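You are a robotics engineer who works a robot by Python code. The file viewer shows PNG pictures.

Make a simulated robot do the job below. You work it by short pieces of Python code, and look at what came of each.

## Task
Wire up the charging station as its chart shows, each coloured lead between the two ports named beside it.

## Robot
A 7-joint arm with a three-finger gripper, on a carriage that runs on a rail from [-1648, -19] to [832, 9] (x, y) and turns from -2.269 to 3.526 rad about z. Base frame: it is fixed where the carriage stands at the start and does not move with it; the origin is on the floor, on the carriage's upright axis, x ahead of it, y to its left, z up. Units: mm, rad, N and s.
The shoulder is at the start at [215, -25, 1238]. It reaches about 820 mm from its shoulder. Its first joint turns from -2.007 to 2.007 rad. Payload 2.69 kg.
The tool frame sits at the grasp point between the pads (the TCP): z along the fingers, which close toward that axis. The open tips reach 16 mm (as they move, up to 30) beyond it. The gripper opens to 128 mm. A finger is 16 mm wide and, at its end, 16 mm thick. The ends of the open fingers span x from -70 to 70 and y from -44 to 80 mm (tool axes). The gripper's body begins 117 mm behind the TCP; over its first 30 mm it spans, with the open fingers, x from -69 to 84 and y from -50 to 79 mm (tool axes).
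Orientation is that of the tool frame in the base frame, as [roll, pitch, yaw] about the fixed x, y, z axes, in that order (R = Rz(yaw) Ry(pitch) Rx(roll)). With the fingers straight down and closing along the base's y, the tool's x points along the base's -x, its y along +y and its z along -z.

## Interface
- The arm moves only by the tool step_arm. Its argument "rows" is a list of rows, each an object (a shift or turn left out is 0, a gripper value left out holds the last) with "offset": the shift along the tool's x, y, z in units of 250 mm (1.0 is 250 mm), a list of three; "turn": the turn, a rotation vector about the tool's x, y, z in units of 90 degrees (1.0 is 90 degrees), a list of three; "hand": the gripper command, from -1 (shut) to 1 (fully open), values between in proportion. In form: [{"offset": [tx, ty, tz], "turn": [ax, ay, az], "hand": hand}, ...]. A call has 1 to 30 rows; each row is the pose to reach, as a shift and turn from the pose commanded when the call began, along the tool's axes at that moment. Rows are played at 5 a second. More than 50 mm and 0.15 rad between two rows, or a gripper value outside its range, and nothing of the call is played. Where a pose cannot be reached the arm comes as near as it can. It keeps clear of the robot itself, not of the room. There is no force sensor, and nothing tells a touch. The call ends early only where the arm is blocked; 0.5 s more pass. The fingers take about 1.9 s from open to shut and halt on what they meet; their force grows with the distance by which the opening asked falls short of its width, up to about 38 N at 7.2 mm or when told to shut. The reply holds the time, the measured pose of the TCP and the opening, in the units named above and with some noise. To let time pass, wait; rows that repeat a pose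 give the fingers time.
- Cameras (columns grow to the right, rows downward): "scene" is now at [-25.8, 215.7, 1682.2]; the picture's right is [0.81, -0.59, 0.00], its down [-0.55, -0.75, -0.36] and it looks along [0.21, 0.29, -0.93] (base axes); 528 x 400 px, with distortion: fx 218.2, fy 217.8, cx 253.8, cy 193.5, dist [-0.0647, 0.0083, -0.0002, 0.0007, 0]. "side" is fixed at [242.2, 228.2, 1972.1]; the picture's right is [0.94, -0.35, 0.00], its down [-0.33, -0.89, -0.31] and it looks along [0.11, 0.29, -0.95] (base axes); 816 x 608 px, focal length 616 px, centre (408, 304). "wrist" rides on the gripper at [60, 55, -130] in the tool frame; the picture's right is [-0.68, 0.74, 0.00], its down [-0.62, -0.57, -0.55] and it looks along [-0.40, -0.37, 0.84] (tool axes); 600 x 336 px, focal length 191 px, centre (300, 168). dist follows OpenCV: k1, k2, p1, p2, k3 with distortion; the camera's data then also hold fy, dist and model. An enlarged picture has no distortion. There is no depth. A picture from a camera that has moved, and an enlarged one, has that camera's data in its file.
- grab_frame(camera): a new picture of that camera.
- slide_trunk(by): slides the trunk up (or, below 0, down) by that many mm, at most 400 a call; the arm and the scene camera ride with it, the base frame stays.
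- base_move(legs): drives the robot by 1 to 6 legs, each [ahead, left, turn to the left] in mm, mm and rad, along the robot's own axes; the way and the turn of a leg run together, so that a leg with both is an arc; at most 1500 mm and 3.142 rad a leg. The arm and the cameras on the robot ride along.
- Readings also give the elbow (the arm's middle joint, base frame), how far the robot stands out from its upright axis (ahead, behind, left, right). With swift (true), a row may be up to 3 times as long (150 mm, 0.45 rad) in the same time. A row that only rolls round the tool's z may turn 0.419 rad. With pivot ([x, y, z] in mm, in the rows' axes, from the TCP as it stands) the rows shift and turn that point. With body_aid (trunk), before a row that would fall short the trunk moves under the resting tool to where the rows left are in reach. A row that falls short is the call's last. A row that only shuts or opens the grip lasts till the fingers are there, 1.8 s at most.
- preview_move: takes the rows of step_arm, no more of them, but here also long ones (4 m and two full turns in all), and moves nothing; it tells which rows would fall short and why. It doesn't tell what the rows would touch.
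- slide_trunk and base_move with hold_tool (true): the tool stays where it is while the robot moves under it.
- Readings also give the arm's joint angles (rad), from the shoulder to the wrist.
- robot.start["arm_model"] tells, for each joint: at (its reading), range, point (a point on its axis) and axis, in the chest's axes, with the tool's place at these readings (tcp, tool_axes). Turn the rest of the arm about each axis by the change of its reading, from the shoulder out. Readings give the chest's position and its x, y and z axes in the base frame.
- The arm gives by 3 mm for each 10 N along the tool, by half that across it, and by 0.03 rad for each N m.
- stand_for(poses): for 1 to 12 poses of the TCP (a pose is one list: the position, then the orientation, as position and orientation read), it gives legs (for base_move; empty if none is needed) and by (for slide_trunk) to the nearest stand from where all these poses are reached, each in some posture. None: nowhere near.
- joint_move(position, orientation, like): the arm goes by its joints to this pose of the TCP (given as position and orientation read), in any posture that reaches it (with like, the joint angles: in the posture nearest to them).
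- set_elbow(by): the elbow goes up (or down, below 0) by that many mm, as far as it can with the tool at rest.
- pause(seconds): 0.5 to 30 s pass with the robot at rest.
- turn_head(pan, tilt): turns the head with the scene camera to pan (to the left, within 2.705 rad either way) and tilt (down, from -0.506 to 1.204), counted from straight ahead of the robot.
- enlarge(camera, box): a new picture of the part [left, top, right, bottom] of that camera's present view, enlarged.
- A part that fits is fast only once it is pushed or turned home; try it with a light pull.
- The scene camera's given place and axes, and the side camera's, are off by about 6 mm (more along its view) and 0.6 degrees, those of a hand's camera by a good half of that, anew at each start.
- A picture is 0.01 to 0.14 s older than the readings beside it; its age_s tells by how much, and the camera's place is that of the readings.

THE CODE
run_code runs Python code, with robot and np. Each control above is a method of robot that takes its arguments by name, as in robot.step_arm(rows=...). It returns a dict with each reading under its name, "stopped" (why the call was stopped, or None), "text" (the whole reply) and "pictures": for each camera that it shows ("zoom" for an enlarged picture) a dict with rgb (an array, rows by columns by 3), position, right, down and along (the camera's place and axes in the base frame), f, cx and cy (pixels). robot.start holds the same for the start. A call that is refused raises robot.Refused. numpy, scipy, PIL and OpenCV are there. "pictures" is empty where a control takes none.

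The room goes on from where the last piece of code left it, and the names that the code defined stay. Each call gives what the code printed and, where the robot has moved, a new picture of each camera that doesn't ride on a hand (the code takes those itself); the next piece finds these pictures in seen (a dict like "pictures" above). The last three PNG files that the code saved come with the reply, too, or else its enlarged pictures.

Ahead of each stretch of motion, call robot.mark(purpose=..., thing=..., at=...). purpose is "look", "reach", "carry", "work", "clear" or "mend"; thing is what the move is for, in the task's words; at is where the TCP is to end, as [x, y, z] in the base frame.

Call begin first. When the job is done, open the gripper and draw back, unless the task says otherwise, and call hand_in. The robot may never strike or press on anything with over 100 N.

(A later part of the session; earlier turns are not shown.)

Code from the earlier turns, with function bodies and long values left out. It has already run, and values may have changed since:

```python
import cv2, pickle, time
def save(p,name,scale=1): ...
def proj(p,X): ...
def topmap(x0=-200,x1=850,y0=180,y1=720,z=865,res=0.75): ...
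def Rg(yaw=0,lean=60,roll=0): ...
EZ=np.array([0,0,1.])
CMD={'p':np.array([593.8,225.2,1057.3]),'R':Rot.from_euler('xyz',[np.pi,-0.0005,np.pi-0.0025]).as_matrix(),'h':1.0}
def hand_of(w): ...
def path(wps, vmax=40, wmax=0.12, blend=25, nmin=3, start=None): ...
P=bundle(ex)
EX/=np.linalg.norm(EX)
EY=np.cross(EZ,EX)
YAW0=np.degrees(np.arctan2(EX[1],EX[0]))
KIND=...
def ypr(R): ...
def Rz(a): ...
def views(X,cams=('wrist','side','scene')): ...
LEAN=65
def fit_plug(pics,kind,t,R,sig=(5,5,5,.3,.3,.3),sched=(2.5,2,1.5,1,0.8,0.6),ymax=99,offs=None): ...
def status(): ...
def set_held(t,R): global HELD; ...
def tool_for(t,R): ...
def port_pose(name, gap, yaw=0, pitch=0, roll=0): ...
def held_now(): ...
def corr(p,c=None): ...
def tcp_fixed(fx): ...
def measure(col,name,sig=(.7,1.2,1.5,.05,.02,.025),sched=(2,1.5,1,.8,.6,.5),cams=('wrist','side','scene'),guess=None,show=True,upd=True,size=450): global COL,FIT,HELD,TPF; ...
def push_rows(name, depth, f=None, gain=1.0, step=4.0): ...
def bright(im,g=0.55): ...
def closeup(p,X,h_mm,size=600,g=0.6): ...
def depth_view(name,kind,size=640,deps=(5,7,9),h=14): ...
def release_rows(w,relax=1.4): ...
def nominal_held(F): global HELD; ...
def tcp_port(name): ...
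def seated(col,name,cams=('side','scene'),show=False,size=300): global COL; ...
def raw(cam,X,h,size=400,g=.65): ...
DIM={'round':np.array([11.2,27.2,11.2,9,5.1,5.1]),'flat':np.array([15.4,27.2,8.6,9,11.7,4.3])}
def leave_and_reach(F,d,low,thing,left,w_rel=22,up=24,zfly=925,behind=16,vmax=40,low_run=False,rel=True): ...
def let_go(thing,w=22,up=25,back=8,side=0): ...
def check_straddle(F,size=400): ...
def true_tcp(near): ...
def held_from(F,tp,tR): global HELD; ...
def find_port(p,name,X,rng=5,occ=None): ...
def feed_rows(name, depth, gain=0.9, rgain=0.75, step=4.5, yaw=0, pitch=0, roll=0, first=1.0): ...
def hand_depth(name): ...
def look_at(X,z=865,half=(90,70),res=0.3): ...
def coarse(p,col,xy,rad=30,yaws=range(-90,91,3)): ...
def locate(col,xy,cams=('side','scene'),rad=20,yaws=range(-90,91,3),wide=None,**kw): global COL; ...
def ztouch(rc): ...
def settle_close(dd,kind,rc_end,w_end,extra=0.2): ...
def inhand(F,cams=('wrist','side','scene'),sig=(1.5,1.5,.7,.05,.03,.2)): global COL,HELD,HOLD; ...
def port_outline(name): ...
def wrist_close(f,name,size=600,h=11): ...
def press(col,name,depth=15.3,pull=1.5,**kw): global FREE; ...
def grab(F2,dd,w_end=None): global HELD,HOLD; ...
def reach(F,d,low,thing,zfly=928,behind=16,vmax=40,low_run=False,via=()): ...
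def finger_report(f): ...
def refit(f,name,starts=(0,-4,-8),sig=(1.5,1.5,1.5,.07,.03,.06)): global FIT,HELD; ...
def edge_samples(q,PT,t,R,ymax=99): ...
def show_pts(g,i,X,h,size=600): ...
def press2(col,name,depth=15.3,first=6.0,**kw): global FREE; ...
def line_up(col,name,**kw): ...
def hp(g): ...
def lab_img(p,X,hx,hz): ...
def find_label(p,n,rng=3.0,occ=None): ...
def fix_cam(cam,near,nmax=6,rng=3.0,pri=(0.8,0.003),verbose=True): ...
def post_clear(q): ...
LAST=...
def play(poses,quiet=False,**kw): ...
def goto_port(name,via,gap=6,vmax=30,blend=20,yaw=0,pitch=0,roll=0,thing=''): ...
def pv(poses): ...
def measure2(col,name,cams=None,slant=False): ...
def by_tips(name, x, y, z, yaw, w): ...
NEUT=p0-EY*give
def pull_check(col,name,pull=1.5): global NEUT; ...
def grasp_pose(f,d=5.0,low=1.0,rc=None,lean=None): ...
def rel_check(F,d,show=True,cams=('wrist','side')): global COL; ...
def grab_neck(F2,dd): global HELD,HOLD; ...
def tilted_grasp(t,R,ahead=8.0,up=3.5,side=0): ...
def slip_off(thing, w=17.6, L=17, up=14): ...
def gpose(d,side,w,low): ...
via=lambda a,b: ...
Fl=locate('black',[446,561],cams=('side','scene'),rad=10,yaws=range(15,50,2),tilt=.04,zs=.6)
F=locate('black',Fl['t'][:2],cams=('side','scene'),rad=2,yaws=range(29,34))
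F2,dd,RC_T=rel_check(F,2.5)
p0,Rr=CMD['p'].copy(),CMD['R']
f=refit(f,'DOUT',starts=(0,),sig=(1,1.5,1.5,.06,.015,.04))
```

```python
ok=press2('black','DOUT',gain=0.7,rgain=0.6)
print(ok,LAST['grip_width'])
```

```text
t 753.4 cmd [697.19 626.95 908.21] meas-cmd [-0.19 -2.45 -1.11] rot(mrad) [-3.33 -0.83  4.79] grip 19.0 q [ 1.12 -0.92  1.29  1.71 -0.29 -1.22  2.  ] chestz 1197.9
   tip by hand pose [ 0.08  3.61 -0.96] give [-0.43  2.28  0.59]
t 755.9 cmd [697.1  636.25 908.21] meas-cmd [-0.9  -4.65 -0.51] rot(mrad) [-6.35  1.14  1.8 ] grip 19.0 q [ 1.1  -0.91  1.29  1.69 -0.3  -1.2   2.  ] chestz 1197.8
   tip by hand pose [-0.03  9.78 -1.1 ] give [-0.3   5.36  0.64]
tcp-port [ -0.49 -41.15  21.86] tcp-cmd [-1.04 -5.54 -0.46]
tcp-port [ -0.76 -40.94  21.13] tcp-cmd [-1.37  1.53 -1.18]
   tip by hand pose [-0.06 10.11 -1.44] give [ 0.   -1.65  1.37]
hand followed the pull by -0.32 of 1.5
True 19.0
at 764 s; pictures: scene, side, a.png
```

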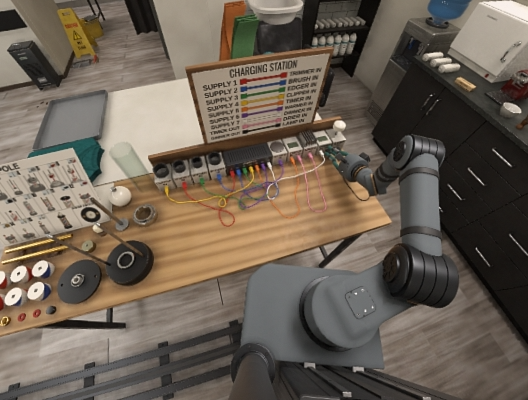

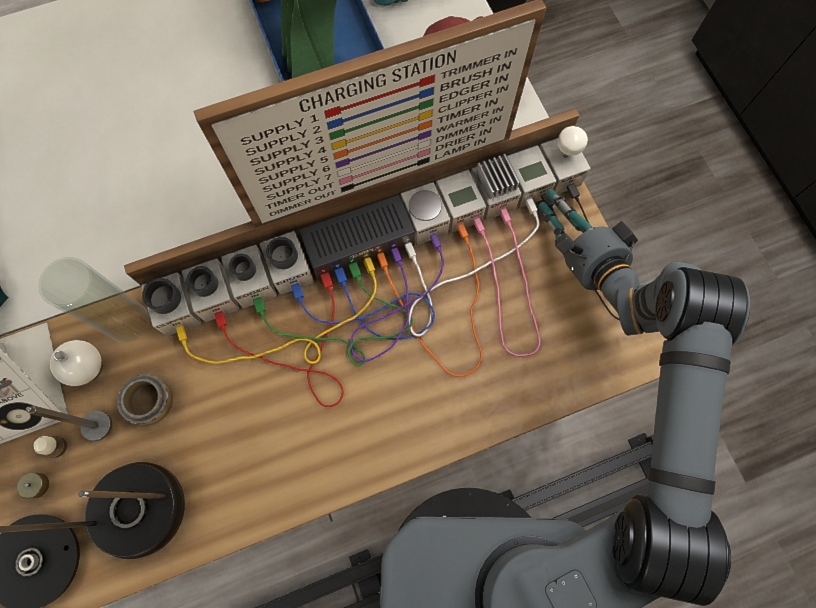

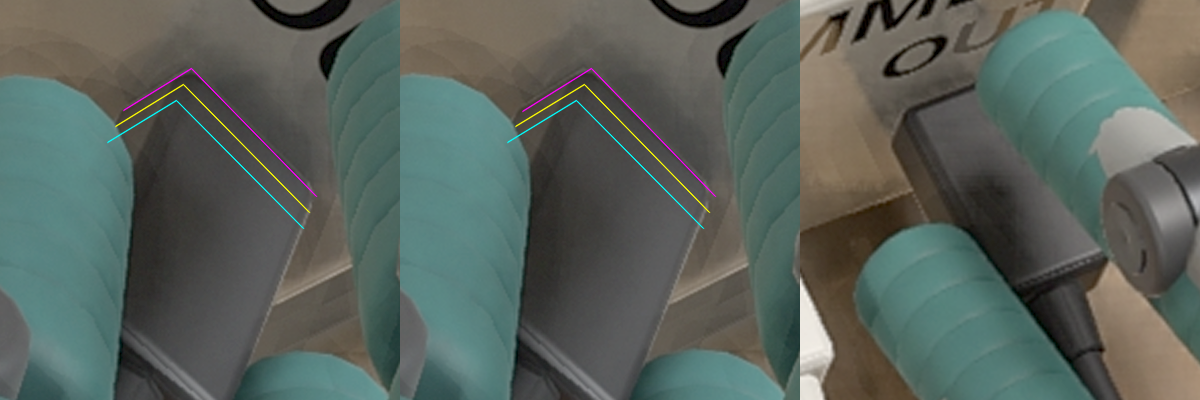

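```python
R=CMD['R'];h=hand_of(25);end=np.array([725,510,1010.])
robot.mark(purpose='clear',thing='black lead, second plug',at=end.tolist())
up=NEUT+[0,-12,29]
pp=[(NEUT,R,h)]*2+[(NEUT+(up-NEUT)*s*[s,s,1],R,h) for s in (.25,.7)]
st=pp[-1]
pp+=path([(NEUT+[3,-30,55],R,hand_of(32)),(end,R,1.0)],vmax=34,blend=15,start=st)
r=play(pp);HOLD=None
PAIRS=[('red','S1'),('red','TRIM'),('blue','S2'),('blue','BRU'),('green','S3'),('green','EDG'),('yellow','S4'),('yellow','CLIP'),('orange','S5'),('orange','TIN'),('purple','S6'),('purple','WARM'),('white','S7'),('white','DIN'),('pink','TOUT'),('pink','DRI'),('black','DOUT'),('black','LAMP')]
ims=[seated(c,n,cams=('side',),size=260) for c,n in PAIRS]
save(np.vstack([np.hstack(ims[i:i+6]) for i in (0,6,12)]),'a.png')
save(topmap(z=863,y0=250),'b.png')
```

```text
t 767.2 cmd [ 725.  510. 1010.] meas-cmd [0.4 0.4 1. ] rot(mrad) [-1.33 -0.81 -5.21] grip 128.0 q [ 1.36 -0.94  0.9   2.12 -0.48 -1.26  2.02] chestz 1198.4
red S1 front face - port [-0.03 -0.2   0.  ] ypr [-0.2  -0.01 -0.52] [92] 0.35
red TRIM front face - port [-0.09 -0.09  0.02] ypr [-0.22 -0.07 -4.76] [92] 0.08
blue S2 front face - port [-0.11 -0.84 -0.  ] ypr [-0.83  0.07  9.67] [91] 0.09
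blue BRU front face - port [-0.08 -0.19  0.  ] ypr [-0.36 -0.03 -2.81] [91] 0.07
green S3 front face - port [-0.03 -0.06 -0.  ] ypr [-0.06  0.03  6.23] [89] 0.08
green EDG front face - port [-0.11  0.06  0.01] ypr [-0.37 -0.06  0.08] [93] 0.08
yellow S4 front face - port [-0.13 -1.19 -0.01] ypr [-0.56  0.07 22.99] [47] 0.18
yellow CLIP front face - port [-0.02 -1.    0.  ] ypr [ -0.37  -0.12 -11.11] [88] 0.15
orange S5 front face - port [-0.15 -0.94 -0.02] ypr [-1.92  0.18 15.16] [83] 0.19
orange TIN front face - port [ 0.01 -0.8   0.  ] ypr [-0.49  0.1  10.28] [82] 0.14
purple S6 front face - port [-0.01 -0.74 -0.  ] ypr [-0.69  0.08  7.87] [82] 0.08
purple WARM front face - port [ 0.01 -0.32  0.  ] ypr [-0.33  0.04  7.46] [83] 0.09
white S7 front face - port [ 0.03 -1.43  0.  ] ypr [ 0.19 -0.03 10.07] [83] 0.04
white DIN front face - port [-0.06 -0.17 -0.02] ypr [-0.87  0.32  9.14] [79] 0.07
pink TOUT front face - port [ 0.07 -0.77  0.02] ypr [ 0.24 -0.1   8.59] [82] 0.07
pink DRI front face - port [-0.06 -0.84 -0.02] ypr [-0.84  0.27 10.29] [82] 0.08
black DOUT front face - port [0.   0.56 0.  ] ypr [-0.19  0.07  0.83] [58] 0.09
black LAMP front face - port [-0.06  0.17 -0.03] ypr [-0.68  0.36 -4.21] [66] 0.11
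at 767 s; pictures: scene, side, a.png, b.png
```

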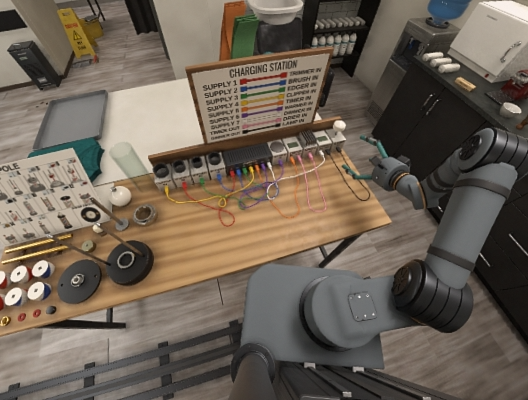

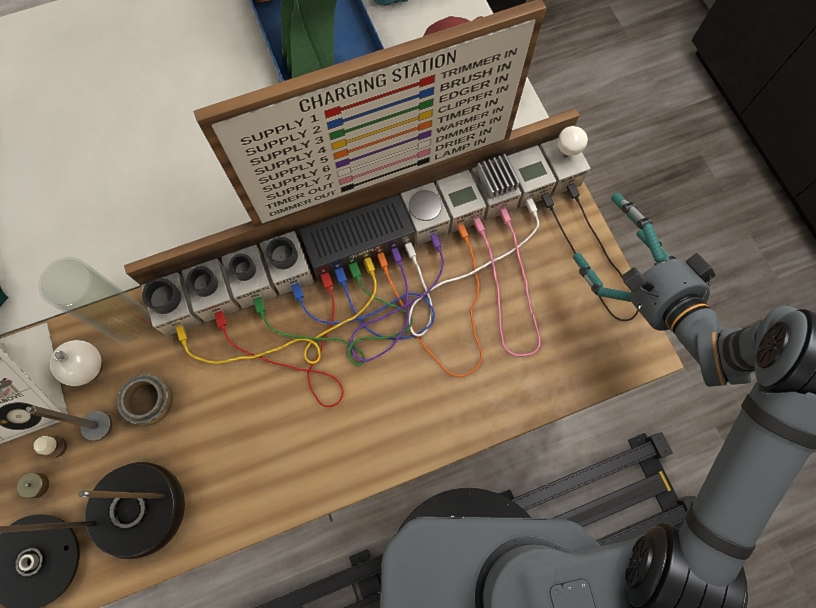

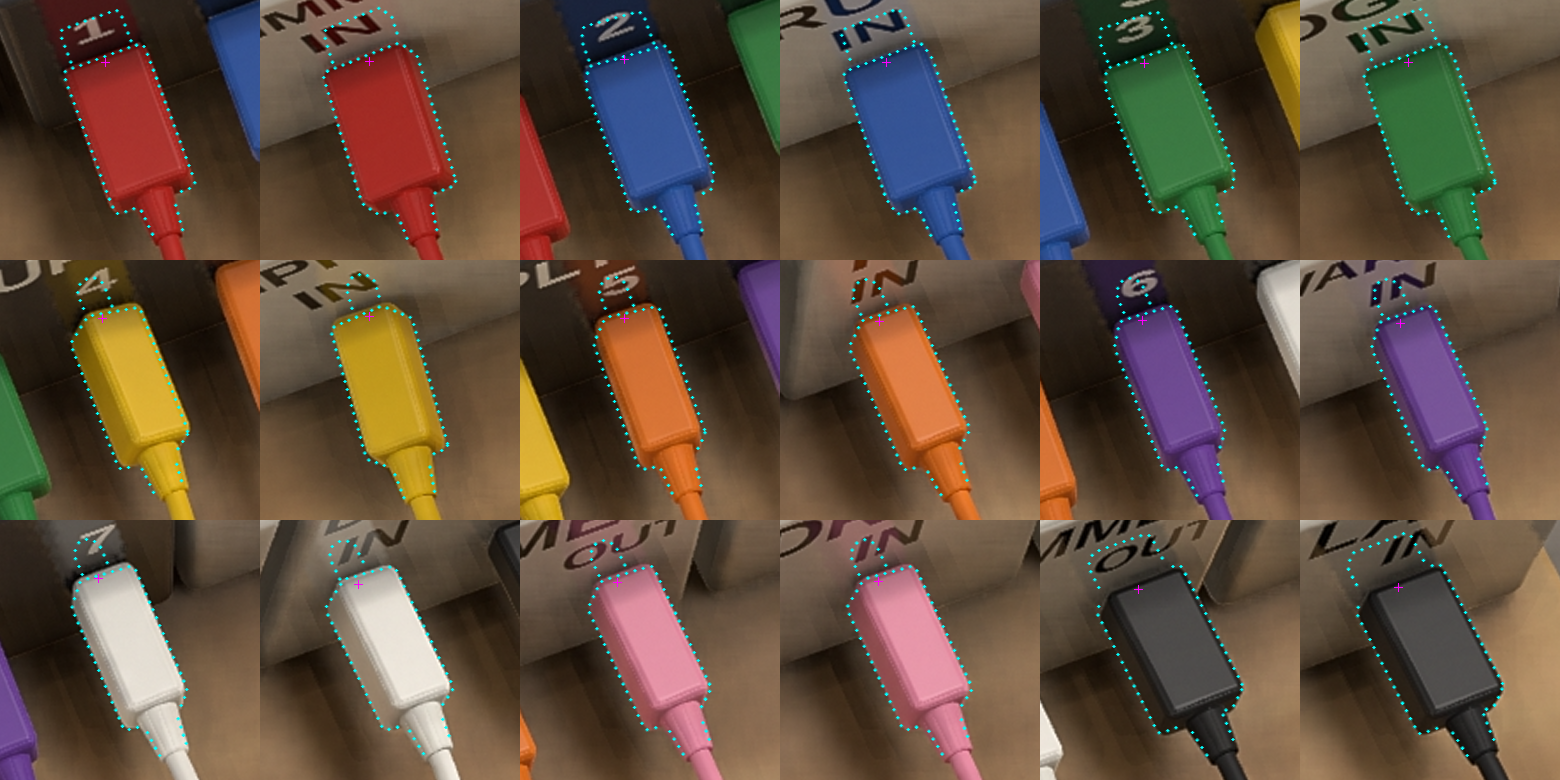

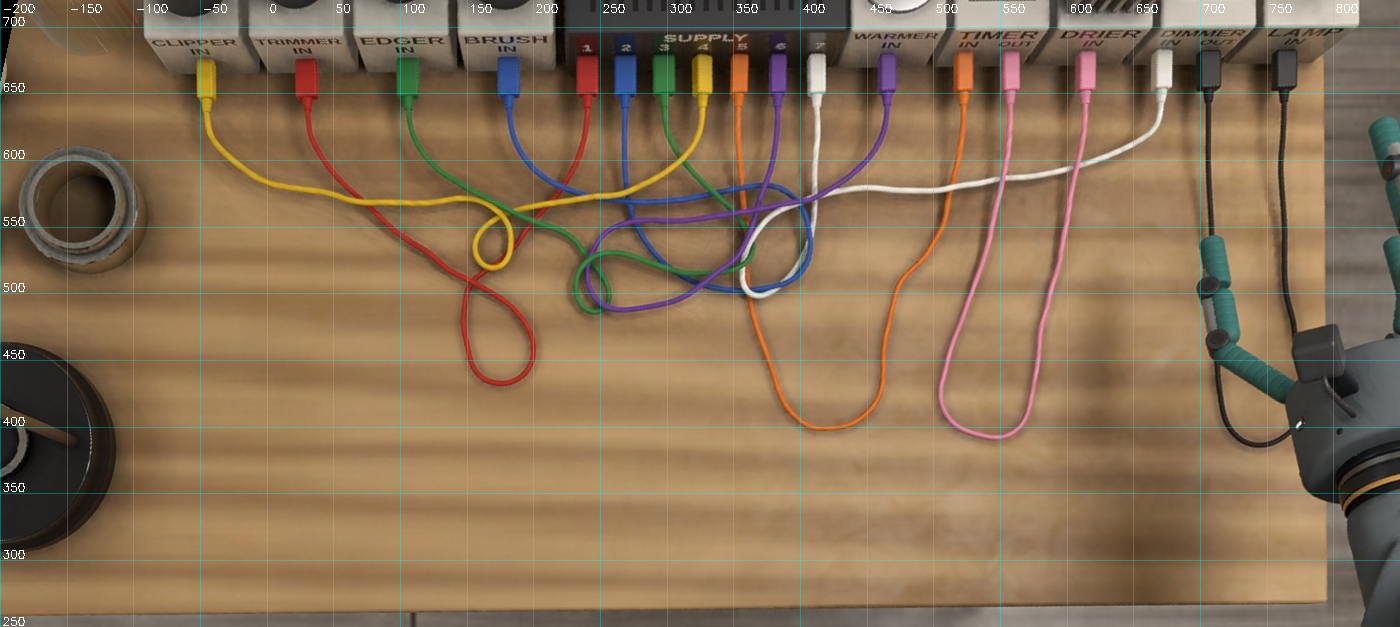

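```python
tiles=[]
for c,n in PAIRS:
    k=KIND[c];p=views(P[n]-EY*10,('side',))[0];p['fix']=fix_cam('side',P[n],nmax=4,pri=(1.5,0.0005),verbose=False)[0];q=corr(p)
    res=0.1;xs=np.arange(-12,12,res);ys=np.arange(5,-33,-res);X,Y=np.meshgrid(xs,ys)
    W3=P[n]+X[...,None]*EX+Y[...,None]*EY+EZ*DIM[k][2]/2
    uv=proj(q,W3).astype(np.float32)-0.5;im=cv2.remap(p['rgb'],uv[...,0],uv[...,1],cv2.INTER_CUBIC)
    for y in (0,-27.5):
        r_=int((5-y)/res);im[r_,::6]=(0,255,255);im[r_,1::6]=(0,255,255)
    cv2.putText(im,n,(3,370),0,.55,(255,255,255),1);tiles.append(im)
save(np.vstack([np.hstack(tiles[i:i+6]) for i in (0,6,12)]),'a.png')
z=robot.enlarge(camera='side',box=[190,0,600,305])['pictures'];z=list(z.values())[0];save(z['rgb'],'b.png')
s0=robot.start['pictures']['side']['rgb'];s1=robot.grab_frame(camera='side')['pictures']['side']['rgb']
save(np.hstack([s0,s1]),'c.png')
```

```text
at 767 s; pictures: a.png, b.png, c.png
```

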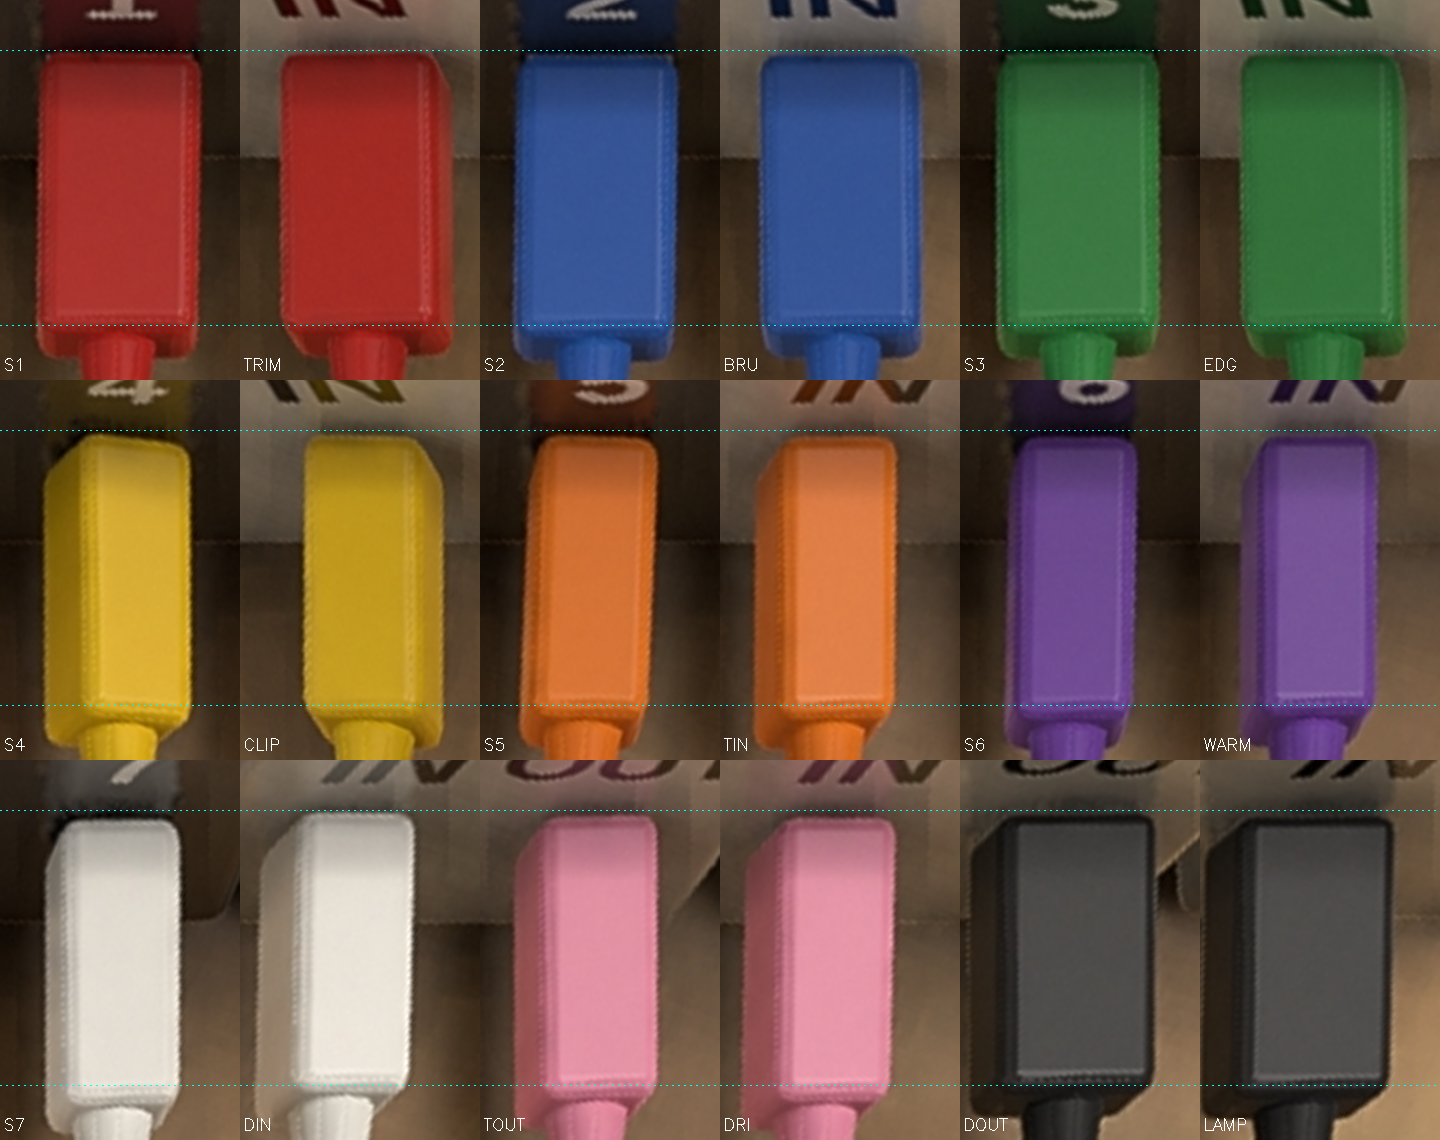

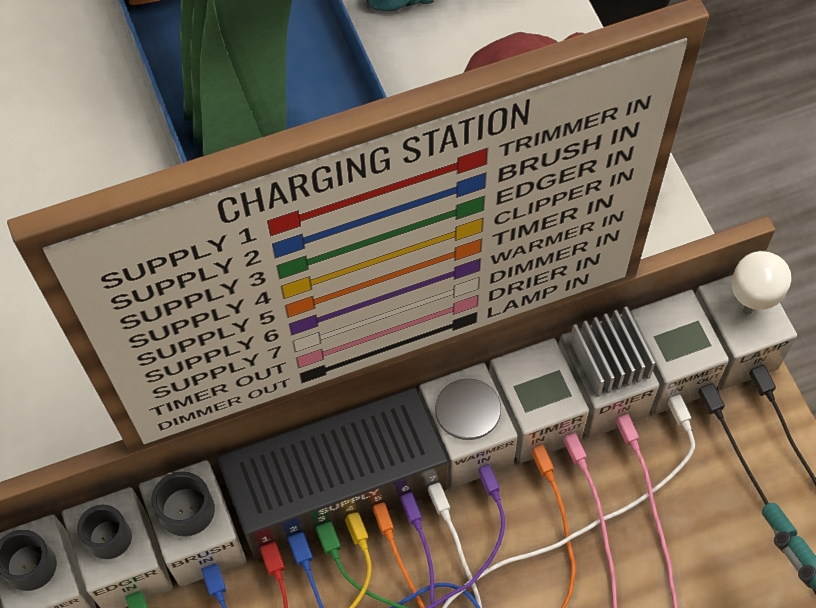

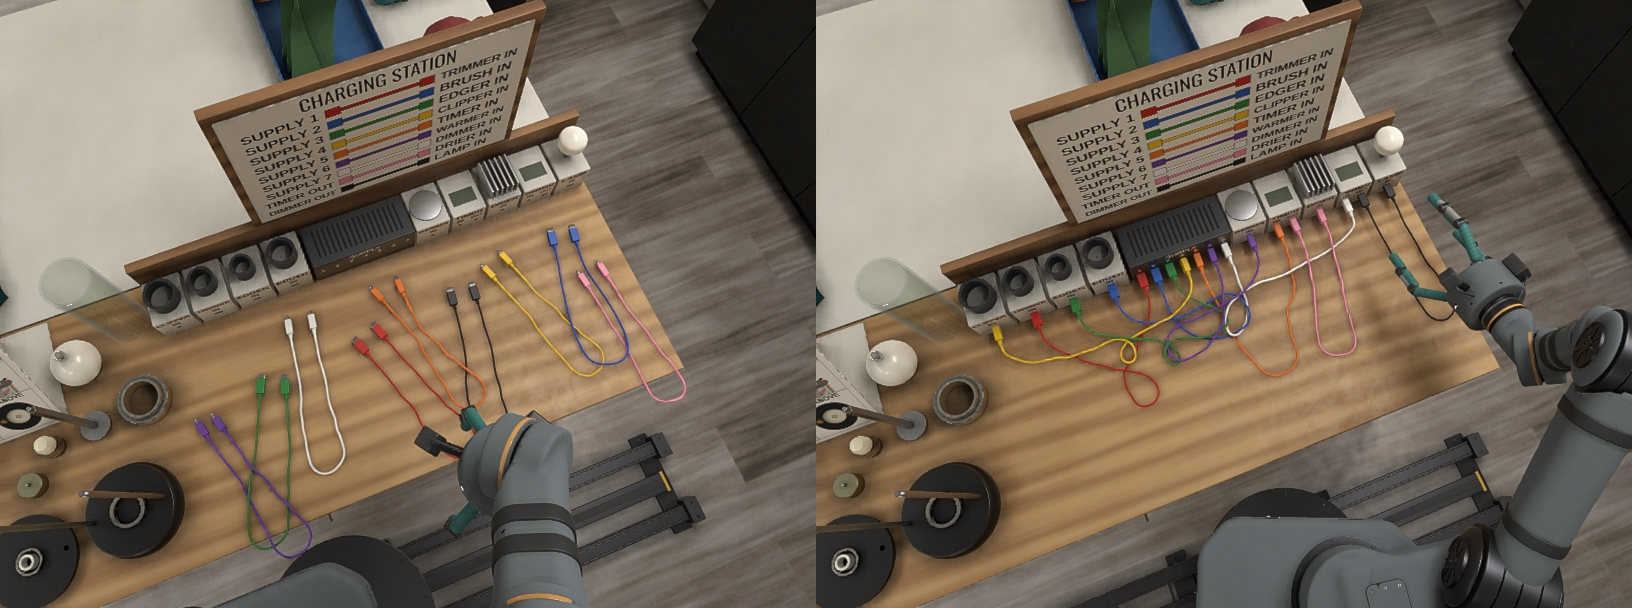

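```python
X=(P['S6']+P['S7'])/2-EY*10
a_=raw('wrist',X,45);b_=raw('scene',X,45);c_=raw('side',X,45)
save(np.hstack([cv2.resize(i,(520,520),interpolation=cv2.INTER_CUBIC) for i in (a_,b_,c_)]),'a.png')
for c,n in [('orange','S5'),('purple','S6'),('white','S7'),('white','DIN'),('purple','WARM')]:
    COL=c;t,R=port_pose(n,-9);vv=views(t+R@[0,-14,0],('side','scene'))
    for p in vv: p['fix']=fix_cam(p['cam'],P[n],nmax=4,pri=(1.5,0.0005),verbose=False)[0]
    g=fit_plug(vv,'round',t,R,sig=(.3,2,.3,.06,.05,.05),sched=(2,1.5,1,.6,.5),ymax=-1.5);d=g['t']-P[n]
    print(n,np.array([d@EX,d@EY,d[2]]),ypr(Rz(-YAW0)@g['R']),g['n'],round(g['err'],2))
```

```text
S5 [-0.09 -0.99 -0.02] [-2.38  1.37 13.04] [85, 29] 0.22
S6 [ 0.05 -0.76  0.01] [-0.96  0.27  7.5 ] [82, 28] 0.14
S7 [ 0.03 -1.14 -0.02] [0.55 2.   9.39] [83, 29] 0.08
DIN [-0.04 -0.19 -0.06] [-1.13  0.21  7.66] [81, 29] 0.14
WARM [ 0.12 -0.24 -0.06] [-0.62  0.58  7.18] [83, 27] 0.14
at 767 s; pictures: a.png
```

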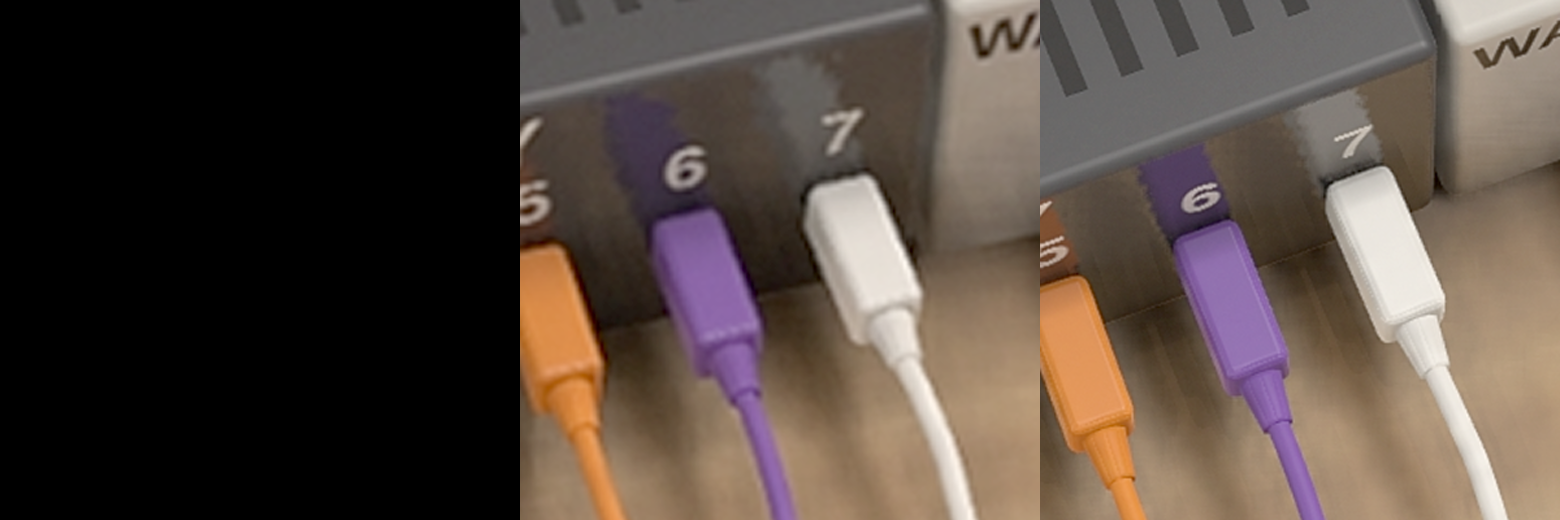

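Request:
hand_in()

```text
Handed in.
```

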